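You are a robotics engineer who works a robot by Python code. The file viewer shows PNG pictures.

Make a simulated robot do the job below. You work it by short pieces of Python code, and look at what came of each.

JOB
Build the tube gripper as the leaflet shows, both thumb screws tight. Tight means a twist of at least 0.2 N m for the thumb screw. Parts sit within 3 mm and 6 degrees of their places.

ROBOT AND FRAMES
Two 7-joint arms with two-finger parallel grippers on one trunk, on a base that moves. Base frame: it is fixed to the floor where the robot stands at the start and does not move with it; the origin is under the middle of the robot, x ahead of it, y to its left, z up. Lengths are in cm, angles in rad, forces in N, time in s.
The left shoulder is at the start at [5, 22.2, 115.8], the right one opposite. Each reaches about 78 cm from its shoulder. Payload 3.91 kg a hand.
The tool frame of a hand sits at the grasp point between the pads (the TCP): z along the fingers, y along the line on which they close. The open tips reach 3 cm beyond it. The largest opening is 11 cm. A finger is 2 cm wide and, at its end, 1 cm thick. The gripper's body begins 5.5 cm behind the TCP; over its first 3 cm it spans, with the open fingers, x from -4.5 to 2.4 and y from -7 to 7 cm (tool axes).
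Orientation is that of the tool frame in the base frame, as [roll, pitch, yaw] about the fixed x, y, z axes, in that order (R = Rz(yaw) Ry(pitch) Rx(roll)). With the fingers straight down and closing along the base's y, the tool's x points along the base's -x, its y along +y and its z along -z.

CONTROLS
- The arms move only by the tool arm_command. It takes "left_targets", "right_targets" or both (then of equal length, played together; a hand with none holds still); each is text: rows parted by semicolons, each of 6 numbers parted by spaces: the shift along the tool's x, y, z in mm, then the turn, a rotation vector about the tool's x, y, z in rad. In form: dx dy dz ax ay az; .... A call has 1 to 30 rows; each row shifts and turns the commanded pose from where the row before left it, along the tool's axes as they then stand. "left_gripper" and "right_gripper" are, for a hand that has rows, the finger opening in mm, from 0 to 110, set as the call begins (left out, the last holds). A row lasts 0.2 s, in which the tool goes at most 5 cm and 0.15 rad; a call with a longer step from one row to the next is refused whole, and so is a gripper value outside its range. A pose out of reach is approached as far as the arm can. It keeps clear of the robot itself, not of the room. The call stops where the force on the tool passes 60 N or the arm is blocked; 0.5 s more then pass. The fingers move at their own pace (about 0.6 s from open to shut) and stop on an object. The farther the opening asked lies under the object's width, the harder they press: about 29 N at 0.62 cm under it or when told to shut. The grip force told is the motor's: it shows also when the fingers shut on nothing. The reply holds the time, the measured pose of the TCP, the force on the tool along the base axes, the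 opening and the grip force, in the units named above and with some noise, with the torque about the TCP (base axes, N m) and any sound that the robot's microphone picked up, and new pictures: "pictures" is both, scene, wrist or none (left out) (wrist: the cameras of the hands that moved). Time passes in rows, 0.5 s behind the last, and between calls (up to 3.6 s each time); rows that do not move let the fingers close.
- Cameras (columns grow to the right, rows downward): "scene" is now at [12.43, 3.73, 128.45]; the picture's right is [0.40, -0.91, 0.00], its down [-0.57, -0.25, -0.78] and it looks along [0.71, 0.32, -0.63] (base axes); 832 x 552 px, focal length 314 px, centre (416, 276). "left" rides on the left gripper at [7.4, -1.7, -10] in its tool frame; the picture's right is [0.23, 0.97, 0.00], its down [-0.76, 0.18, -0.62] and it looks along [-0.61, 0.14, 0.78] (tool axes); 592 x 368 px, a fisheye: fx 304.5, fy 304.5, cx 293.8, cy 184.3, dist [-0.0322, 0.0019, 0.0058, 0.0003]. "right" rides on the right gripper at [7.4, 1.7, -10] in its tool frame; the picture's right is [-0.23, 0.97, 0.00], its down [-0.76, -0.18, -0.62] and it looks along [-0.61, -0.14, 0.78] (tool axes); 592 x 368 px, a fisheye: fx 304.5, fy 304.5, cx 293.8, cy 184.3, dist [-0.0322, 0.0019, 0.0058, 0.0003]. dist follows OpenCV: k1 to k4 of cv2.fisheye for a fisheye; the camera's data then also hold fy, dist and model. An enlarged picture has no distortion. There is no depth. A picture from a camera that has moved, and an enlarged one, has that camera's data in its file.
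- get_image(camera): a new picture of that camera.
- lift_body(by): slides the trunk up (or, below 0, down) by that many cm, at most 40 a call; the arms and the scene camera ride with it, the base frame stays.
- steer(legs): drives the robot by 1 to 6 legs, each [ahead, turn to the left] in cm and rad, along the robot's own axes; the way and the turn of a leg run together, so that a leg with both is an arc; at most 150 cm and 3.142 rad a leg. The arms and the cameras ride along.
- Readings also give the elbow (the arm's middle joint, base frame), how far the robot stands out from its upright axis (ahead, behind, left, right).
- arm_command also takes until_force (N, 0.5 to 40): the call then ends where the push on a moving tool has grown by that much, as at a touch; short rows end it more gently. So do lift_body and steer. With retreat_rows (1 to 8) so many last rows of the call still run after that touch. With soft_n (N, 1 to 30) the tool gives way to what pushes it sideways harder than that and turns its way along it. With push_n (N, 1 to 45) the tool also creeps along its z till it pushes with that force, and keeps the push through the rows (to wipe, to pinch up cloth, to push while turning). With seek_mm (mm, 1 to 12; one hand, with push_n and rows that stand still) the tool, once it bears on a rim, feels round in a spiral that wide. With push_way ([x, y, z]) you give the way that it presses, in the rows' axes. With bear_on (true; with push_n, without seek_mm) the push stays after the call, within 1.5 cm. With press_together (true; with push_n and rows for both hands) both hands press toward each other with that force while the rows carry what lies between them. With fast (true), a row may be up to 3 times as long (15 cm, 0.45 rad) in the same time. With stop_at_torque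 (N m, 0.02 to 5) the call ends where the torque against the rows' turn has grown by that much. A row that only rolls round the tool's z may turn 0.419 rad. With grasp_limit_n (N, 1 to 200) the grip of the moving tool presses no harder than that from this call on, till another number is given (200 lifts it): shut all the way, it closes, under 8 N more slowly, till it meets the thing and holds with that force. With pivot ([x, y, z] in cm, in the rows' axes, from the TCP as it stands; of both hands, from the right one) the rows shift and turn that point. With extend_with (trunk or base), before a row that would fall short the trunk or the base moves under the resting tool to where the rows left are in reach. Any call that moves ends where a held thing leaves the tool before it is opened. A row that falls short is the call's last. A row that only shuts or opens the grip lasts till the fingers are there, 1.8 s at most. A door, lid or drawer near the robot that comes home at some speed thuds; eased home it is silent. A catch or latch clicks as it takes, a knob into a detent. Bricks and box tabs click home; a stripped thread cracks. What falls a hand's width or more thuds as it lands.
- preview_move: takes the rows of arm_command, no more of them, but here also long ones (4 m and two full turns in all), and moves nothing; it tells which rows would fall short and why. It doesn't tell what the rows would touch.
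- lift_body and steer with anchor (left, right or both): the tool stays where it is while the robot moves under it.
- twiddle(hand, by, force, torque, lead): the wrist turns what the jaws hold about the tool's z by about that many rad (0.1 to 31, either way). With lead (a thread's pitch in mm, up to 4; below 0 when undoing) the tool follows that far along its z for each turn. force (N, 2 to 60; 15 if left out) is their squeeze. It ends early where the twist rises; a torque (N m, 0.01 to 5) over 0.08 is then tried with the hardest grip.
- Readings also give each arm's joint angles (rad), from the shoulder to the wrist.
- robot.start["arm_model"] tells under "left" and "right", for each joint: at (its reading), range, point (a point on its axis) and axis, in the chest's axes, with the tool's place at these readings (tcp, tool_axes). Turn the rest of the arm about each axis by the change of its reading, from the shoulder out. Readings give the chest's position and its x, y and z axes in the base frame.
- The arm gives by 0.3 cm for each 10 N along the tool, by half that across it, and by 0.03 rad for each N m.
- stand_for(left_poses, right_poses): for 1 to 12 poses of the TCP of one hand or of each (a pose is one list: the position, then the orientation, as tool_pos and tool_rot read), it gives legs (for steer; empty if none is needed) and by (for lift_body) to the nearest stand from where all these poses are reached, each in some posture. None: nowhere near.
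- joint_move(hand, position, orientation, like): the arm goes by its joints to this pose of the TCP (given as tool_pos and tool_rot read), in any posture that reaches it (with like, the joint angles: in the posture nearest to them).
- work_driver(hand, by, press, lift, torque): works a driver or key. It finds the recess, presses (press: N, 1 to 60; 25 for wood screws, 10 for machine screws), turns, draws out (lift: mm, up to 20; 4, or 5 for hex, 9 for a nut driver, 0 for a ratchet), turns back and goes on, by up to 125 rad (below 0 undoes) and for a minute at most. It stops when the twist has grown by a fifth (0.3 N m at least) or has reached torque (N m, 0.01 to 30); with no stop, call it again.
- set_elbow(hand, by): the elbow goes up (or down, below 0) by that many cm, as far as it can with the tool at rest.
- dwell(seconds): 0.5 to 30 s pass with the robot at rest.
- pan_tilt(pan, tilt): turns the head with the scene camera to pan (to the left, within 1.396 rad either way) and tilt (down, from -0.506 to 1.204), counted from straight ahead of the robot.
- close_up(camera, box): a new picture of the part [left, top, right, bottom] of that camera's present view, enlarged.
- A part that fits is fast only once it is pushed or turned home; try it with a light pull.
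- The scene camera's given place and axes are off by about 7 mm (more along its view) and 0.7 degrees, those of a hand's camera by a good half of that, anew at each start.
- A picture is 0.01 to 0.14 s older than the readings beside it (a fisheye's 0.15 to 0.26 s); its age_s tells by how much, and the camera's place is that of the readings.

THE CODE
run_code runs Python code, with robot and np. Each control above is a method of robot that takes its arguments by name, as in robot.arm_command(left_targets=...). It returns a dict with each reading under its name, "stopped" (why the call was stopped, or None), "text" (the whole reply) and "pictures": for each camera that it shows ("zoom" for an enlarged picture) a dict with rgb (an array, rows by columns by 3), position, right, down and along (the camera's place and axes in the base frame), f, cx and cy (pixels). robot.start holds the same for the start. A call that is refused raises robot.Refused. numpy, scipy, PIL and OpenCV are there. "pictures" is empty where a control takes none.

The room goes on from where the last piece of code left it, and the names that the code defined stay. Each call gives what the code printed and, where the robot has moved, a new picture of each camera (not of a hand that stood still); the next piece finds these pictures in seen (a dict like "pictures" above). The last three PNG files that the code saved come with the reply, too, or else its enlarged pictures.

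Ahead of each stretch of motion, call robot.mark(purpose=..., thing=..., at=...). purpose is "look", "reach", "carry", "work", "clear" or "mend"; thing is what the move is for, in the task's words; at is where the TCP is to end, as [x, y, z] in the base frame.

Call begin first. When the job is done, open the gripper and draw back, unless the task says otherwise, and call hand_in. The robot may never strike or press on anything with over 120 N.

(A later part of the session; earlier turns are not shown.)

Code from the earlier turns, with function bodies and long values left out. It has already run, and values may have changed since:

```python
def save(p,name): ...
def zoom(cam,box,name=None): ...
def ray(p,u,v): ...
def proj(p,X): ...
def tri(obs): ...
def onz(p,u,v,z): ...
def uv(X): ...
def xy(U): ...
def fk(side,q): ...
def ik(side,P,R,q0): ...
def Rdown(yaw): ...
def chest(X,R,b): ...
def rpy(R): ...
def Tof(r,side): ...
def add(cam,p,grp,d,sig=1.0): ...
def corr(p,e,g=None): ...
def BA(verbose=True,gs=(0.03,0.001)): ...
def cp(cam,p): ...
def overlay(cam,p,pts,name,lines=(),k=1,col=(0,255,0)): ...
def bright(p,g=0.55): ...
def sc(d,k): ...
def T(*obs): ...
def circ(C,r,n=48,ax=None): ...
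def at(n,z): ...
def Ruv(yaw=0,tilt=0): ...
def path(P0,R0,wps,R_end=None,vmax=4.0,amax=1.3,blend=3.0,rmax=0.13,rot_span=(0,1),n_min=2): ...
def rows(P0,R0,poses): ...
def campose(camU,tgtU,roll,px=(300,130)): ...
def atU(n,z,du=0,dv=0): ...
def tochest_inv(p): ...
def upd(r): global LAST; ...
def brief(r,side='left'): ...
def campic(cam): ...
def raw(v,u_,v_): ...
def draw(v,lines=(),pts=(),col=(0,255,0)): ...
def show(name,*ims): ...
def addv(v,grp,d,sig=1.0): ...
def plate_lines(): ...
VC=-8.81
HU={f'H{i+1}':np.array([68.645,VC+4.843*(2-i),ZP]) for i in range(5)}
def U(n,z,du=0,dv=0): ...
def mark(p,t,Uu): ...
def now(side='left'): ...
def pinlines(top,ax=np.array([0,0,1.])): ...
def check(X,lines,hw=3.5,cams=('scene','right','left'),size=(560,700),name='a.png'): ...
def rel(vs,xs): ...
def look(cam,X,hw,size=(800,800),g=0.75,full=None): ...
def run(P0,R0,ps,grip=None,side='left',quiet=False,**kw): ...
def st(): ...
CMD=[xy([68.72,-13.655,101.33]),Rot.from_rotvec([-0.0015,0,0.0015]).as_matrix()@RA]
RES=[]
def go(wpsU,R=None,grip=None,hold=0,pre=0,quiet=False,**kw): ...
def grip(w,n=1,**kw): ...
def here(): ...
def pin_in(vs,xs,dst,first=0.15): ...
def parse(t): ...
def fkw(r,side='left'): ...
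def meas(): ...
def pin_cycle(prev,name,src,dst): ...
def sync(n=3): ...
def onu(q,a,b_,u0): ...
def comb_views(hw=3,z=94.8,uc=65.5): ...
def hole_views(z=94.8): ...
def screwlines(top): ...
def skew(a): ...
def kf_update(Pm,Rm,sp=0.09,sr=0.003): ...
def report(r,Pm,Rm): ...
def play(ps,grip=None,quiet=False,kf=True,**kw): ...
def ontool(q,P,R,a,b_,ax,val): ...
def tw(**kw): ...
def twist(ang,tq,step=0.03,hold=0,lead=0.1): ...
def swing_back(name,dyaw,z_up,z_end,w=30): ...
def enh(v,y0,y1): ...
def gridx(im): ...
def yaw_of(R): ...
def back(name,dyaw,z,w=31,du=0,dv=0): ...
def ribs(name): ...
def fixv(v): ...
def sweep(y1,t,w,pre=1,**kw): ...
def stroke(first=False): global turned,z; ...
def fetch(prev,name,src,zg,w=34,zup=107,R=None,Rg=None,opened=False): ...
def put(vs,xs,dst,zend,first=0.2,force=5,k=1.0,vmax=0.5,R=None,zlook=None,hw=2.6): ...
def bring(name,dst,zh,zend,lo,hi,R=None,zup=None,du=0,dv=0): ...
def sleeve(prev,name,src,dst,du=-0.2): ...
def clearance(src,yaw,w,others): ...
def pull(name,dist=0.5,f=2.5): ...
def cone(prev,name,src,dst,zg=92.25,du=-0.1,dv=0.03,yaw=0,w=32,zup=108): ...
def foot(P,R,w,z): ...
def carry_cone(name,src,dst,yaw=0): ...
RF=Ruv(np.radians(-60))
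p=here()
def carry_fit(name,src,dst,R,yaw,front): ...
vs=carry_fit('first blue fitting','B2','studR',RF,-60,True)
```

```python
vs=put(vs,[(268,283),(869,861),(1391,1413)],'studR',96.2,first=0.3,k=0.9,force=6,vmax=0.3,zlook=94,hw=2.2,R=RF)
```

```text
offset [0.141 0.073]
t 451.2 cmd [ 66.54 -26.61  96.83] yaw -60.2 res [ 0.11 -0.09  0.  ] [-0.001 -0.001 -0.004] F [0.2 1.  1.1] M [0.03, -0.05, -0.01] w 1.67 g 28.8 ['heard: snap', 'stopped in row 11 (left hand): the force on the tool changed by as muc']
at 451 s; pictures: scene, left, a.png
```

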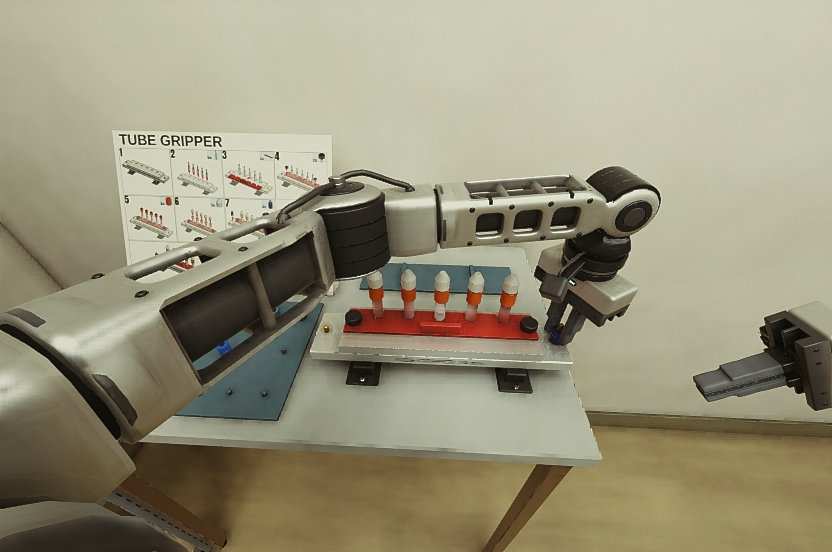

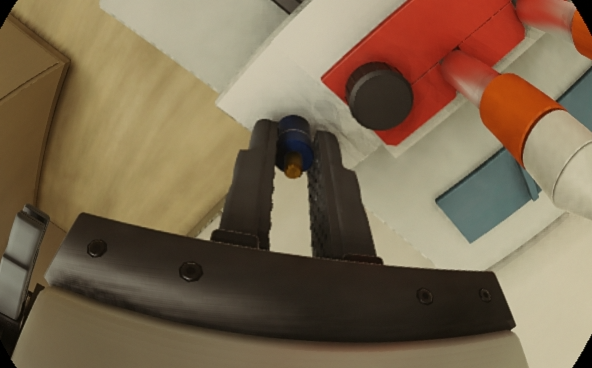

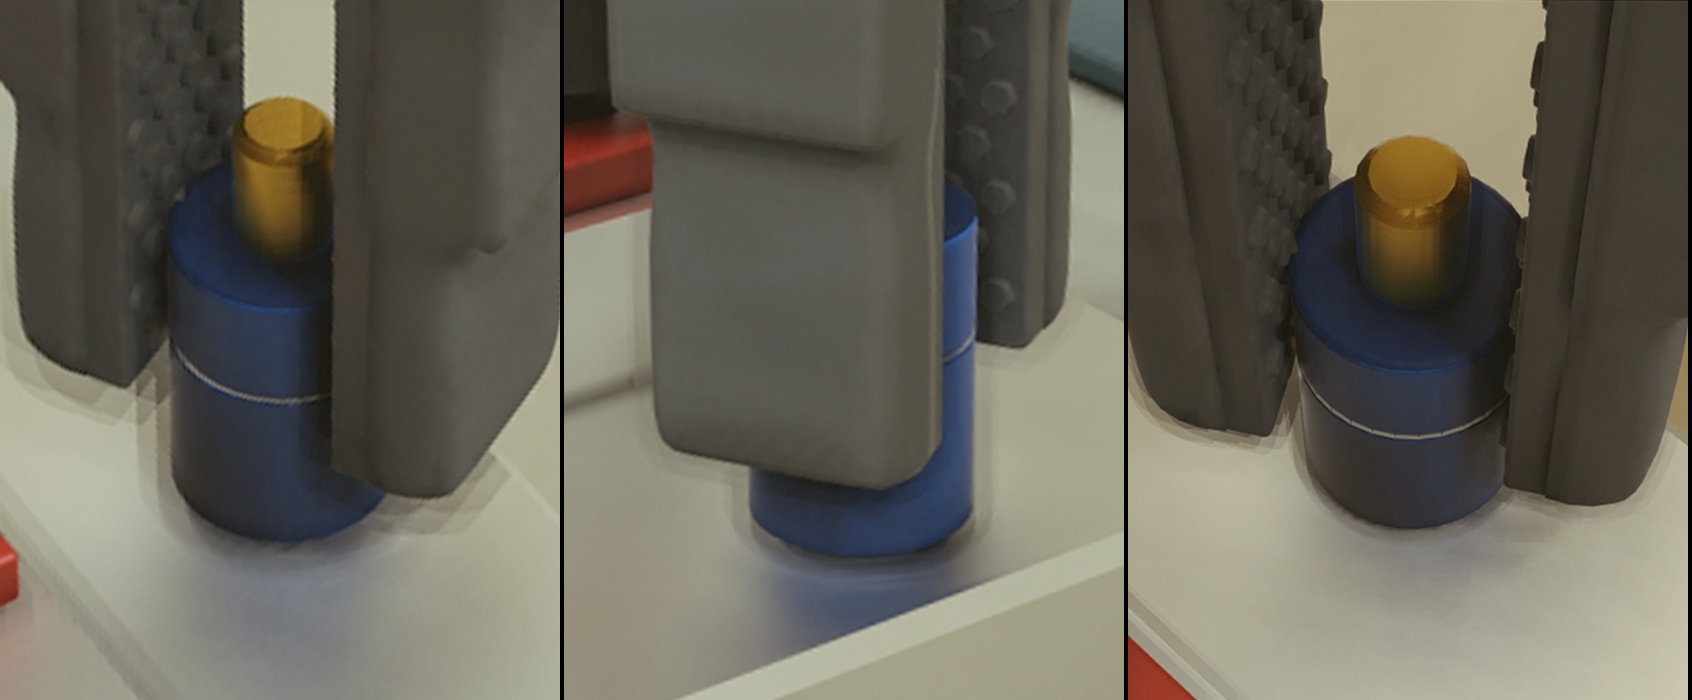

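```python
z0=here()[2]; r=pull('first blue fitting')
assert r['stopped'] and here()[2]-z0<0.25
RG=Ruv(np.radians(-100))
p=here(); mark('clear','first blue fitting',[p[0],p[1],103]); grip(29)
mark('reach','second blue fitting',U('B1',92.8))
go([[p[0],p[1],102.5],[62.3,p[1]+3,103],[62.3,8,103],U('B1',101),U('B1',92.8)],R=RG,blend=[1.6,2,5,4],vmax=4.4,amax=0.6,rot_span=(0.55,0.85),rmax=0.145)
assert not LAST['stopped'] and np.abs(RES[-1][1][:2]).max()<0.35
vs=carry_fit('second blue fitting','B1','studL',RG,-100,False)
v=look('scene',xy(U('studR',94.3)),3,(600,600)); w=look('right',xy(U('studR',94.3)),3,(600,600)); show('b.png',draw(v),draw(w))
```

```text
t 452.5 cmd [ 66.54 -26.61  96.83] yaw -60.2 res [ 0.07 -0.06 -0.04] [ 0.001 -0.    -0.003] F [ 0.5  3.6 -0.5] M [0.09, -0.03, 0.03] w 1.67 g 29.1 ['stopped in row 4 (left hand): the force on the tool changed by as much']
rose 0.0
t 453.1 cmd [ 66.54 -26.61  96.83] yaw -60.2 res [-0.01 -0.2   0.02] [ 0.001 -0.001 -0.004] F [-0.5 -0.3 -0.7] M [0.01, 0.04, -0.04] w 2.86 g 0.1 []
t 458.0 cmd [64.33 25.36 92.8 ] yaw -99.7 res [0.02 0.04 0.03] [-0.003  0.001  0.005] F [-0.4  0.2 -0.2] M [-0.03, -0.01, 0.03] w 2.86 g 0.1 []
t 458.6 cmd [64.32 25.37 92.8 ] yaw -99.7 res [0.03 0.03 0.03] [-0.003  0.     0.005] F [-0.1  0.   0. ] M [0.02, -0.02, 0.0] w 1.64 g 29.2 []
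t 461.5 cmd [66.66  9.02 98.77] yaw -99.7 res [-0.08  0.06 -0.03] [-0.004  0.     0.005] F [ 0.8 -0.4  0.5] M [0.04, 0.04, 0.02] w 1.64 g 28.6 []
at 462 s; pictures: scene, left, a.png, b.png
```

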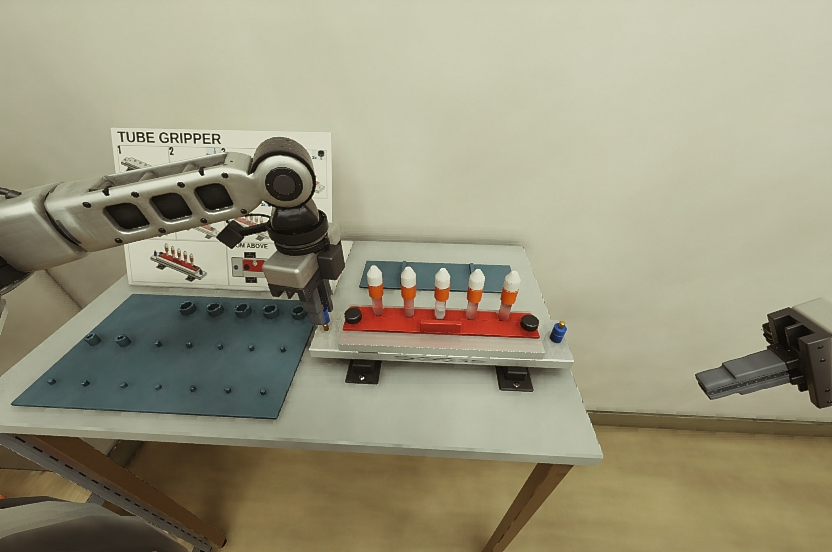

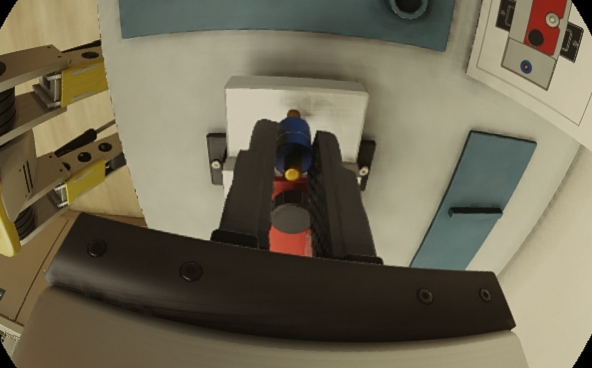

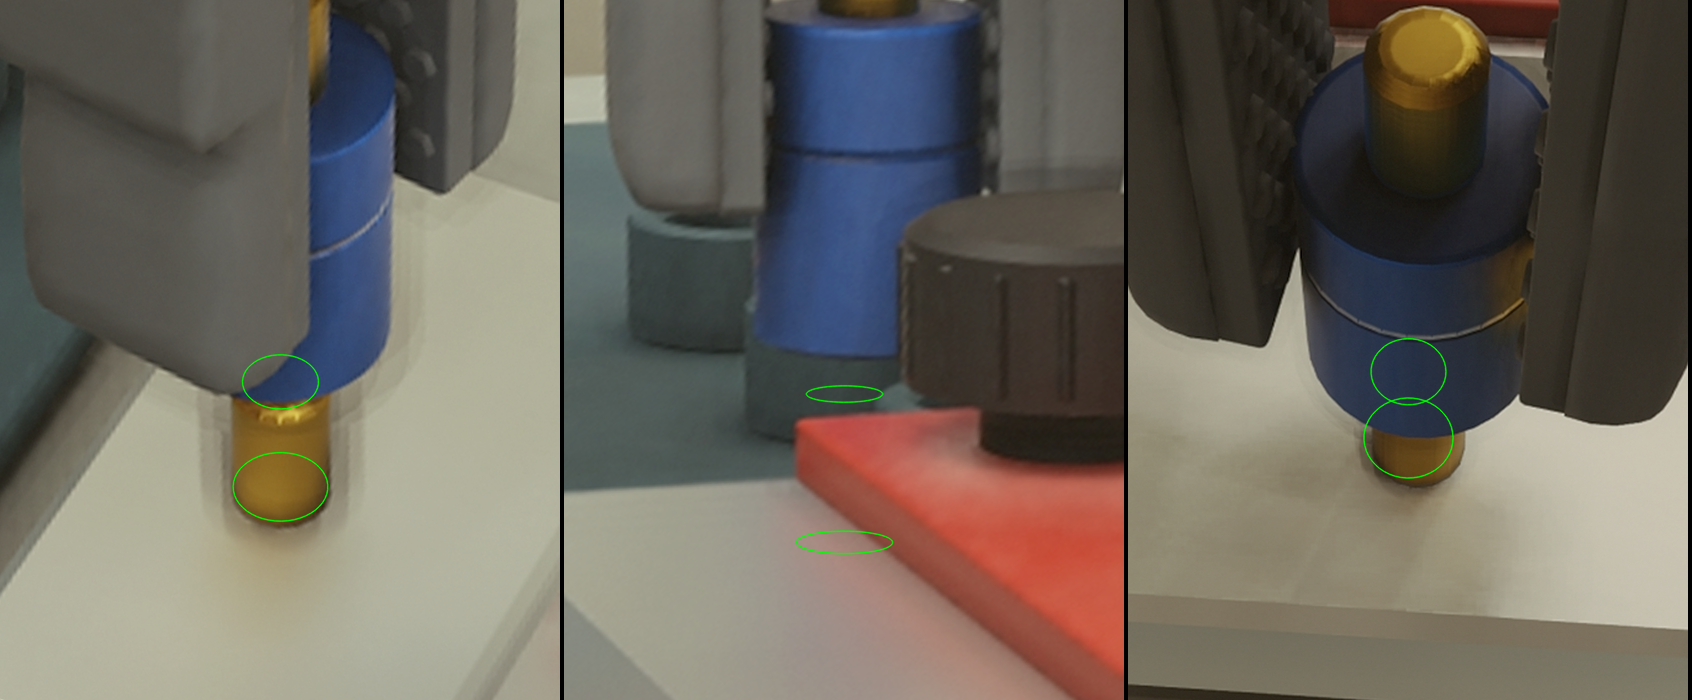

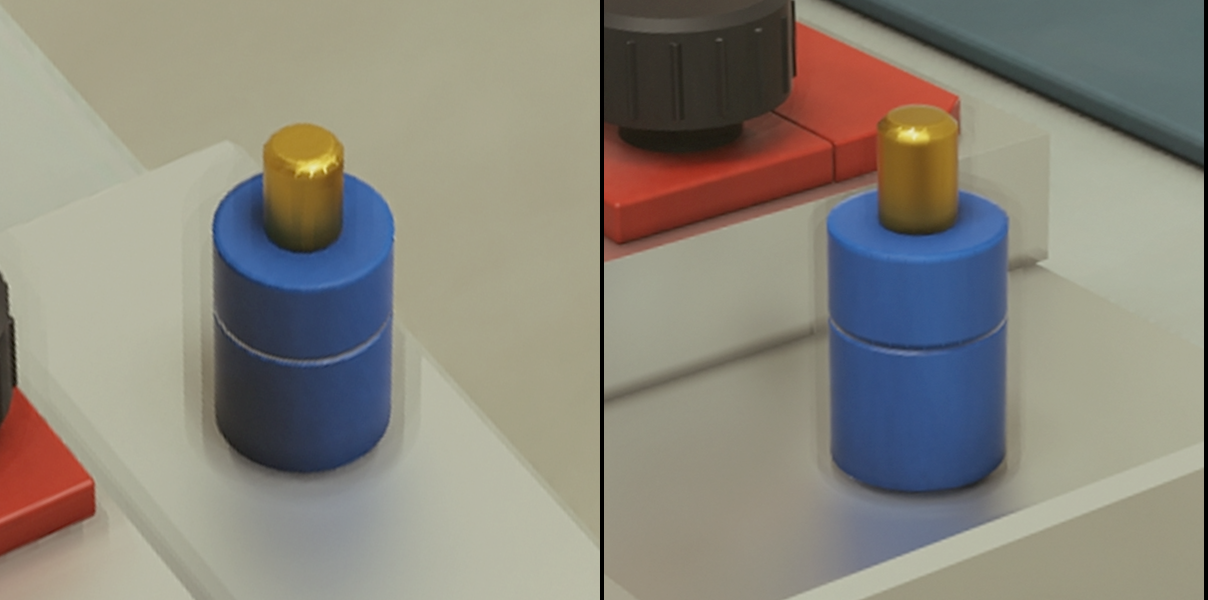

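```python
vs=put(vs,[(278,281),None,(1418,1418)],'studL',96.2,first=0.4,k=0.8,force=6,vmax=0.3,zlook=94,hw=2.2,R=RG)
```

```text
offset [-0.002  0.025]
t 464.1 cmd [66.63  9.02 96.89] yaw -99.7 res [0.01 0.07 0.  ] [-0.004  0.     0.006] F [-0.1  0.2  1.5] M [0.0, 0.04, -0.02] w 1.64 g 29.1 ['heard: snap', 'stopped in row 11 (left hand): the force on the tool changed by as muc']
at 464 s; pictures: scene, left, a.png
```

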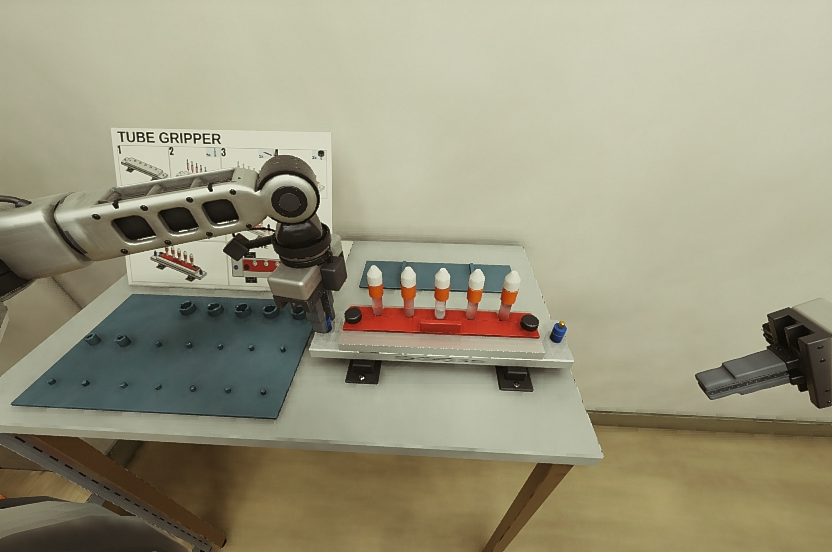

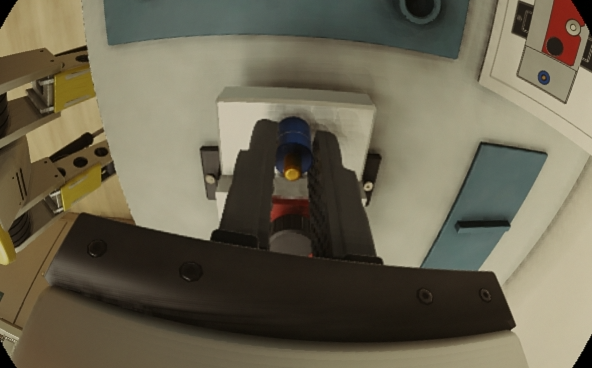

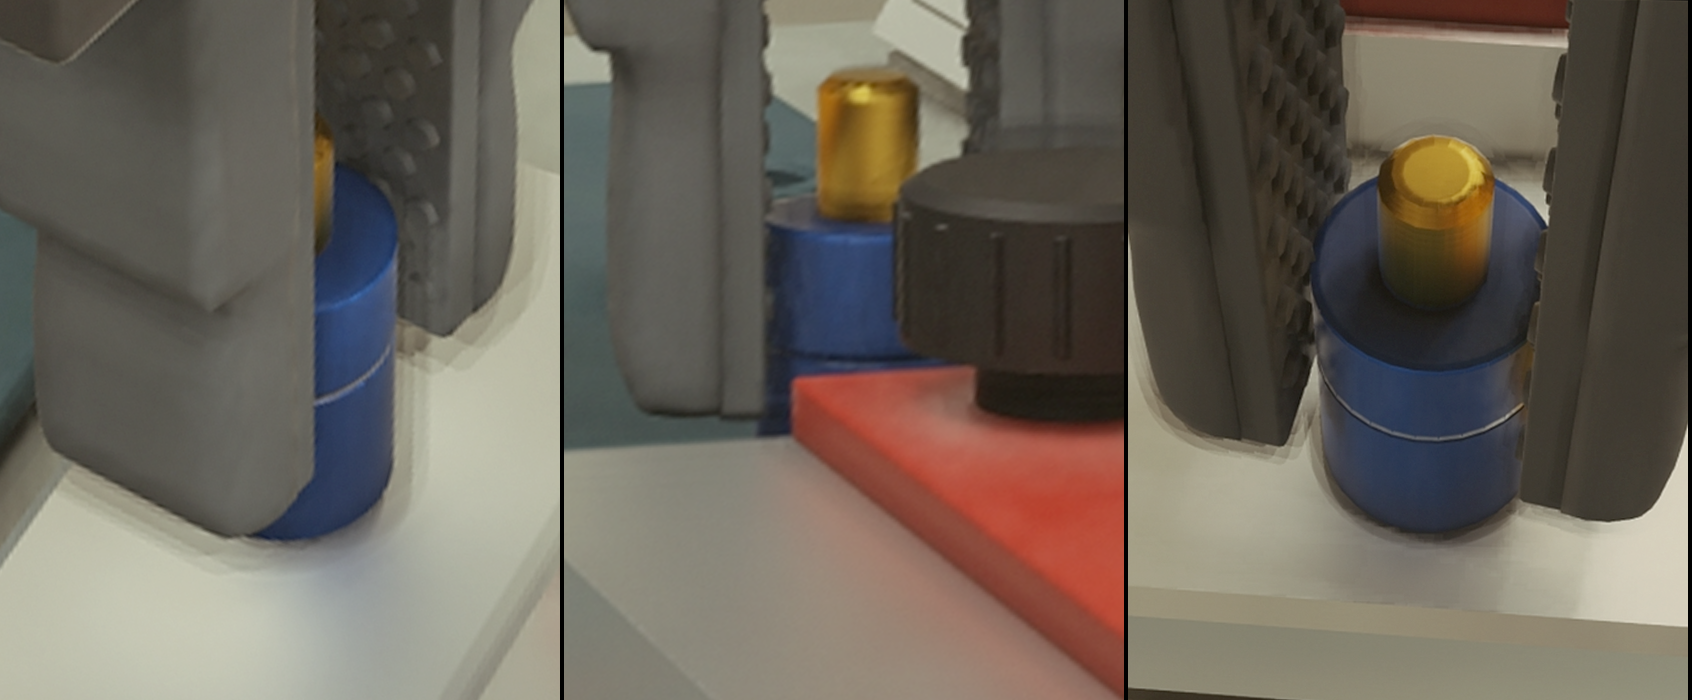

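```python
assert 'snap' in LAST['text']
p=here(); END=[59,21,113]
mark('clear','finished tube gripper',END)
P0,R0=CMD
ps=[(P0,R0)]*2+path(P0,R0,[xy([p[0],p[1],104]),xy(END)],R0,blend=3,vmax=3.5,amax=0.7)
r=upd(robot.arm_command(left_targets=rows(P0,R0,ps),left_gripper=60,right_targets='; '.join(['0 0 0 0 0 0']*len(ps)),right_gripper=30)); CMD[:]=ps[-1]; report(r,*meas())
c=xy([67.5,VC,97.5])
va=look('scene',c,21,(1600,800)); show('a.png',draw(va))
ims=[]
for n in ('H1','H2','H3','H4','H5'):
    v=look('scene',xy(U(n,99.3)),2,(300,760)); ims.append(draw(v,[circ(xy(U(n,103.85)),0.42),circ(xy(U(n,98.7)),1.07),circ(xy(U(n,94.95)),0.8)]))
show('b.png',*ims)
vb=look('right',xy([67.5,VC-2,98]),9,(900,800)); vc=look('left',xy([67.5,VC+4,96]),14,(800,800)); show('c.png',draw(vb),draw(vc))
```

```text
t 467.5 cmd [ 59.  21. 113.] yaw -100.2 res [ 0.01  0.04 -0.14] [-0.003 -0.    -0.004] F [-0.4  0.1  0. ] M [0.01, -0.03, 0.02] w 6.0 g 0.1 ["right joints allow a turn about the tool's z of: [6.283, 0.0]"]
at 468 s; pictures: scene, right, left, a.png, b.png, c.png
```

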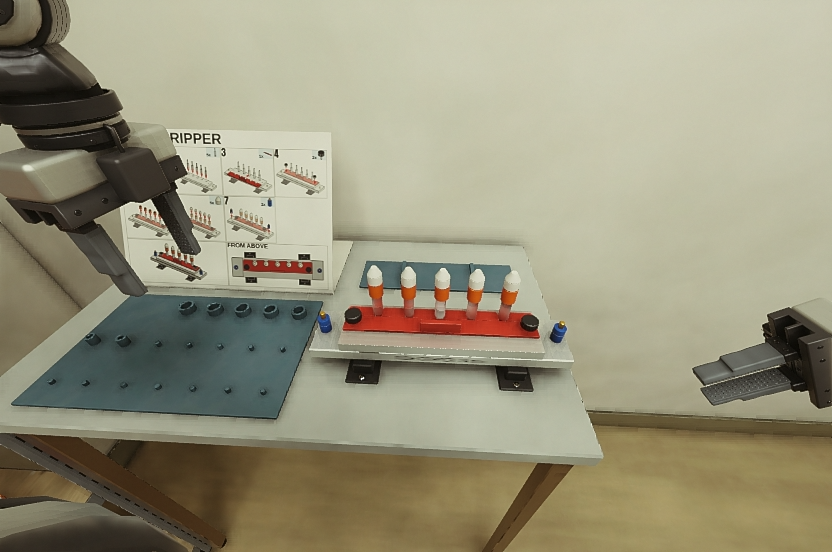

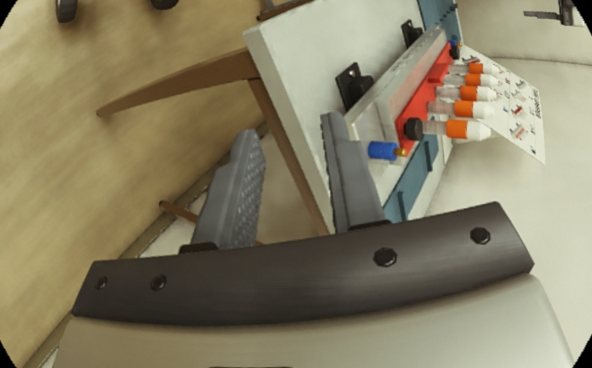

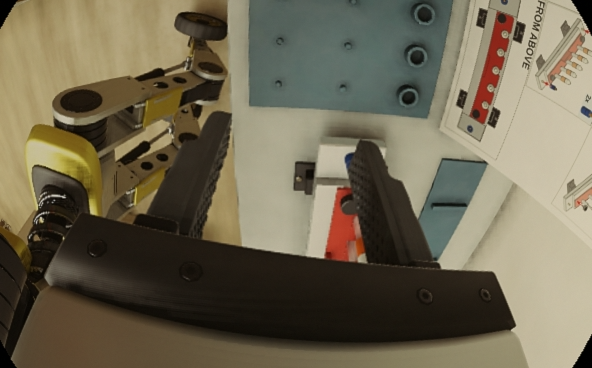

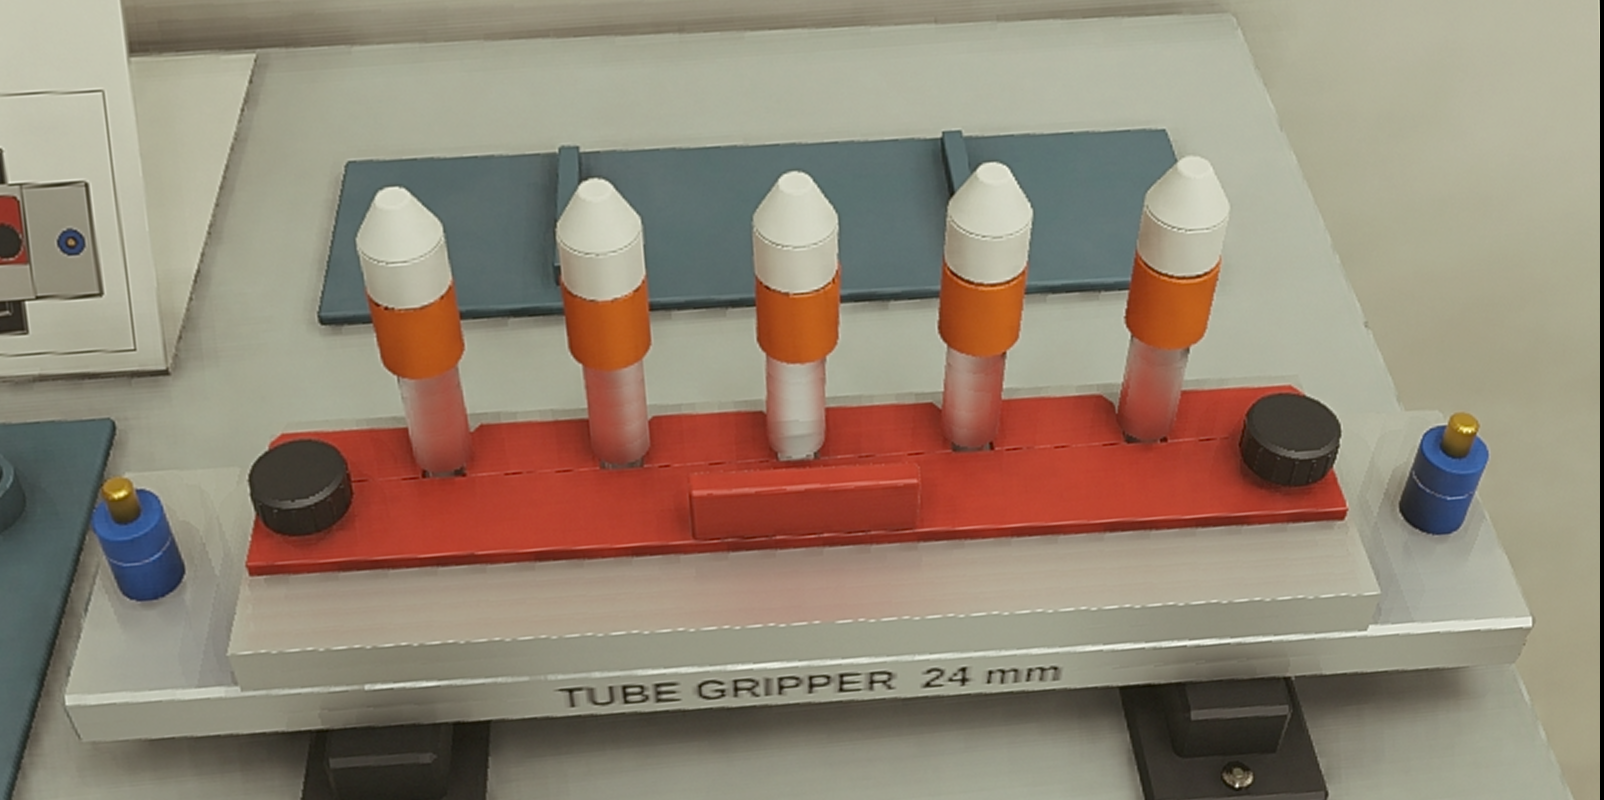

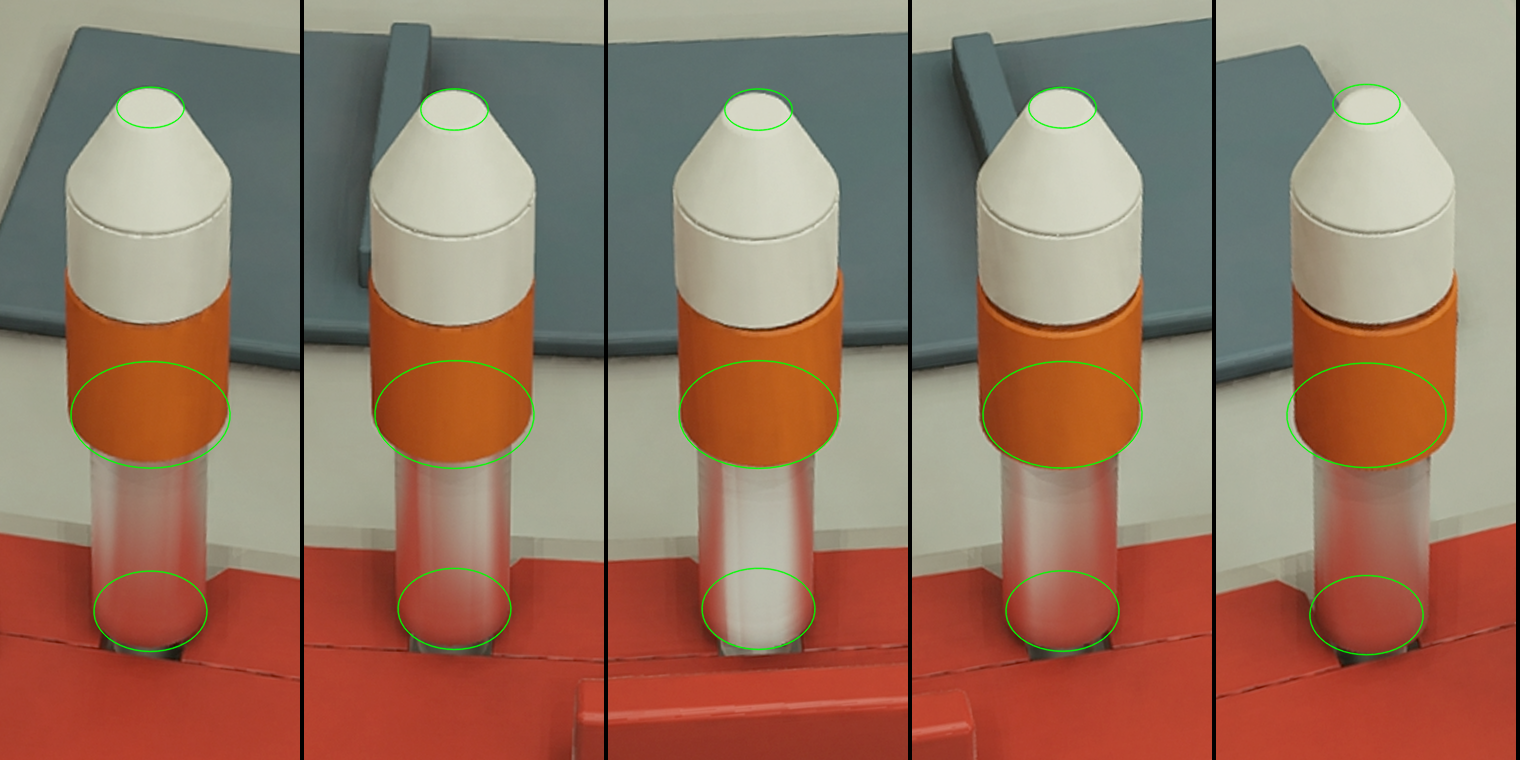

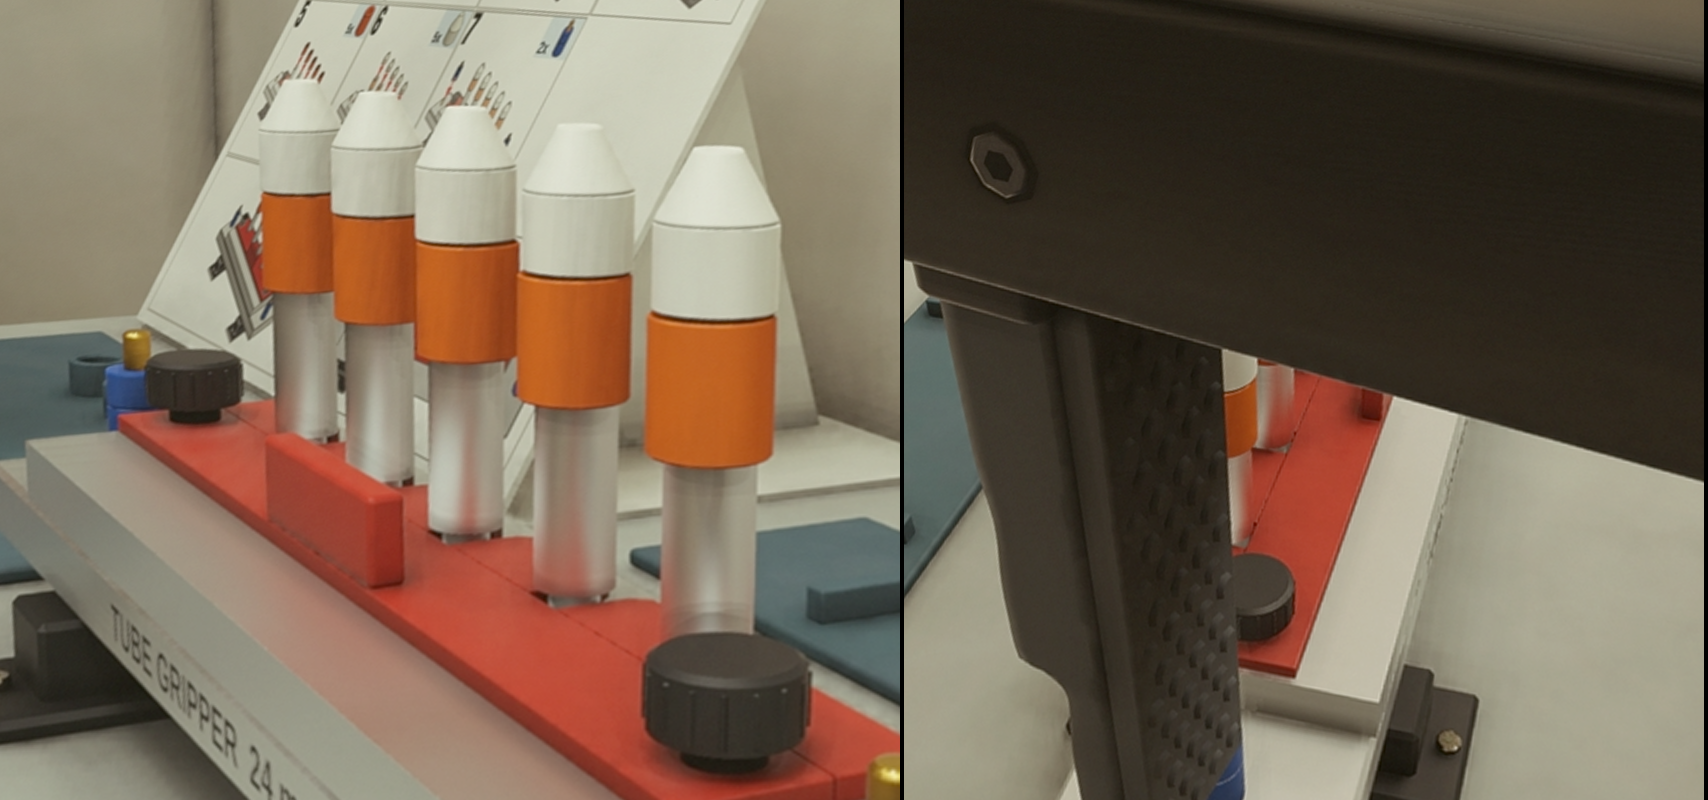

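Request:
hand_in()

```text
Handed in.
```

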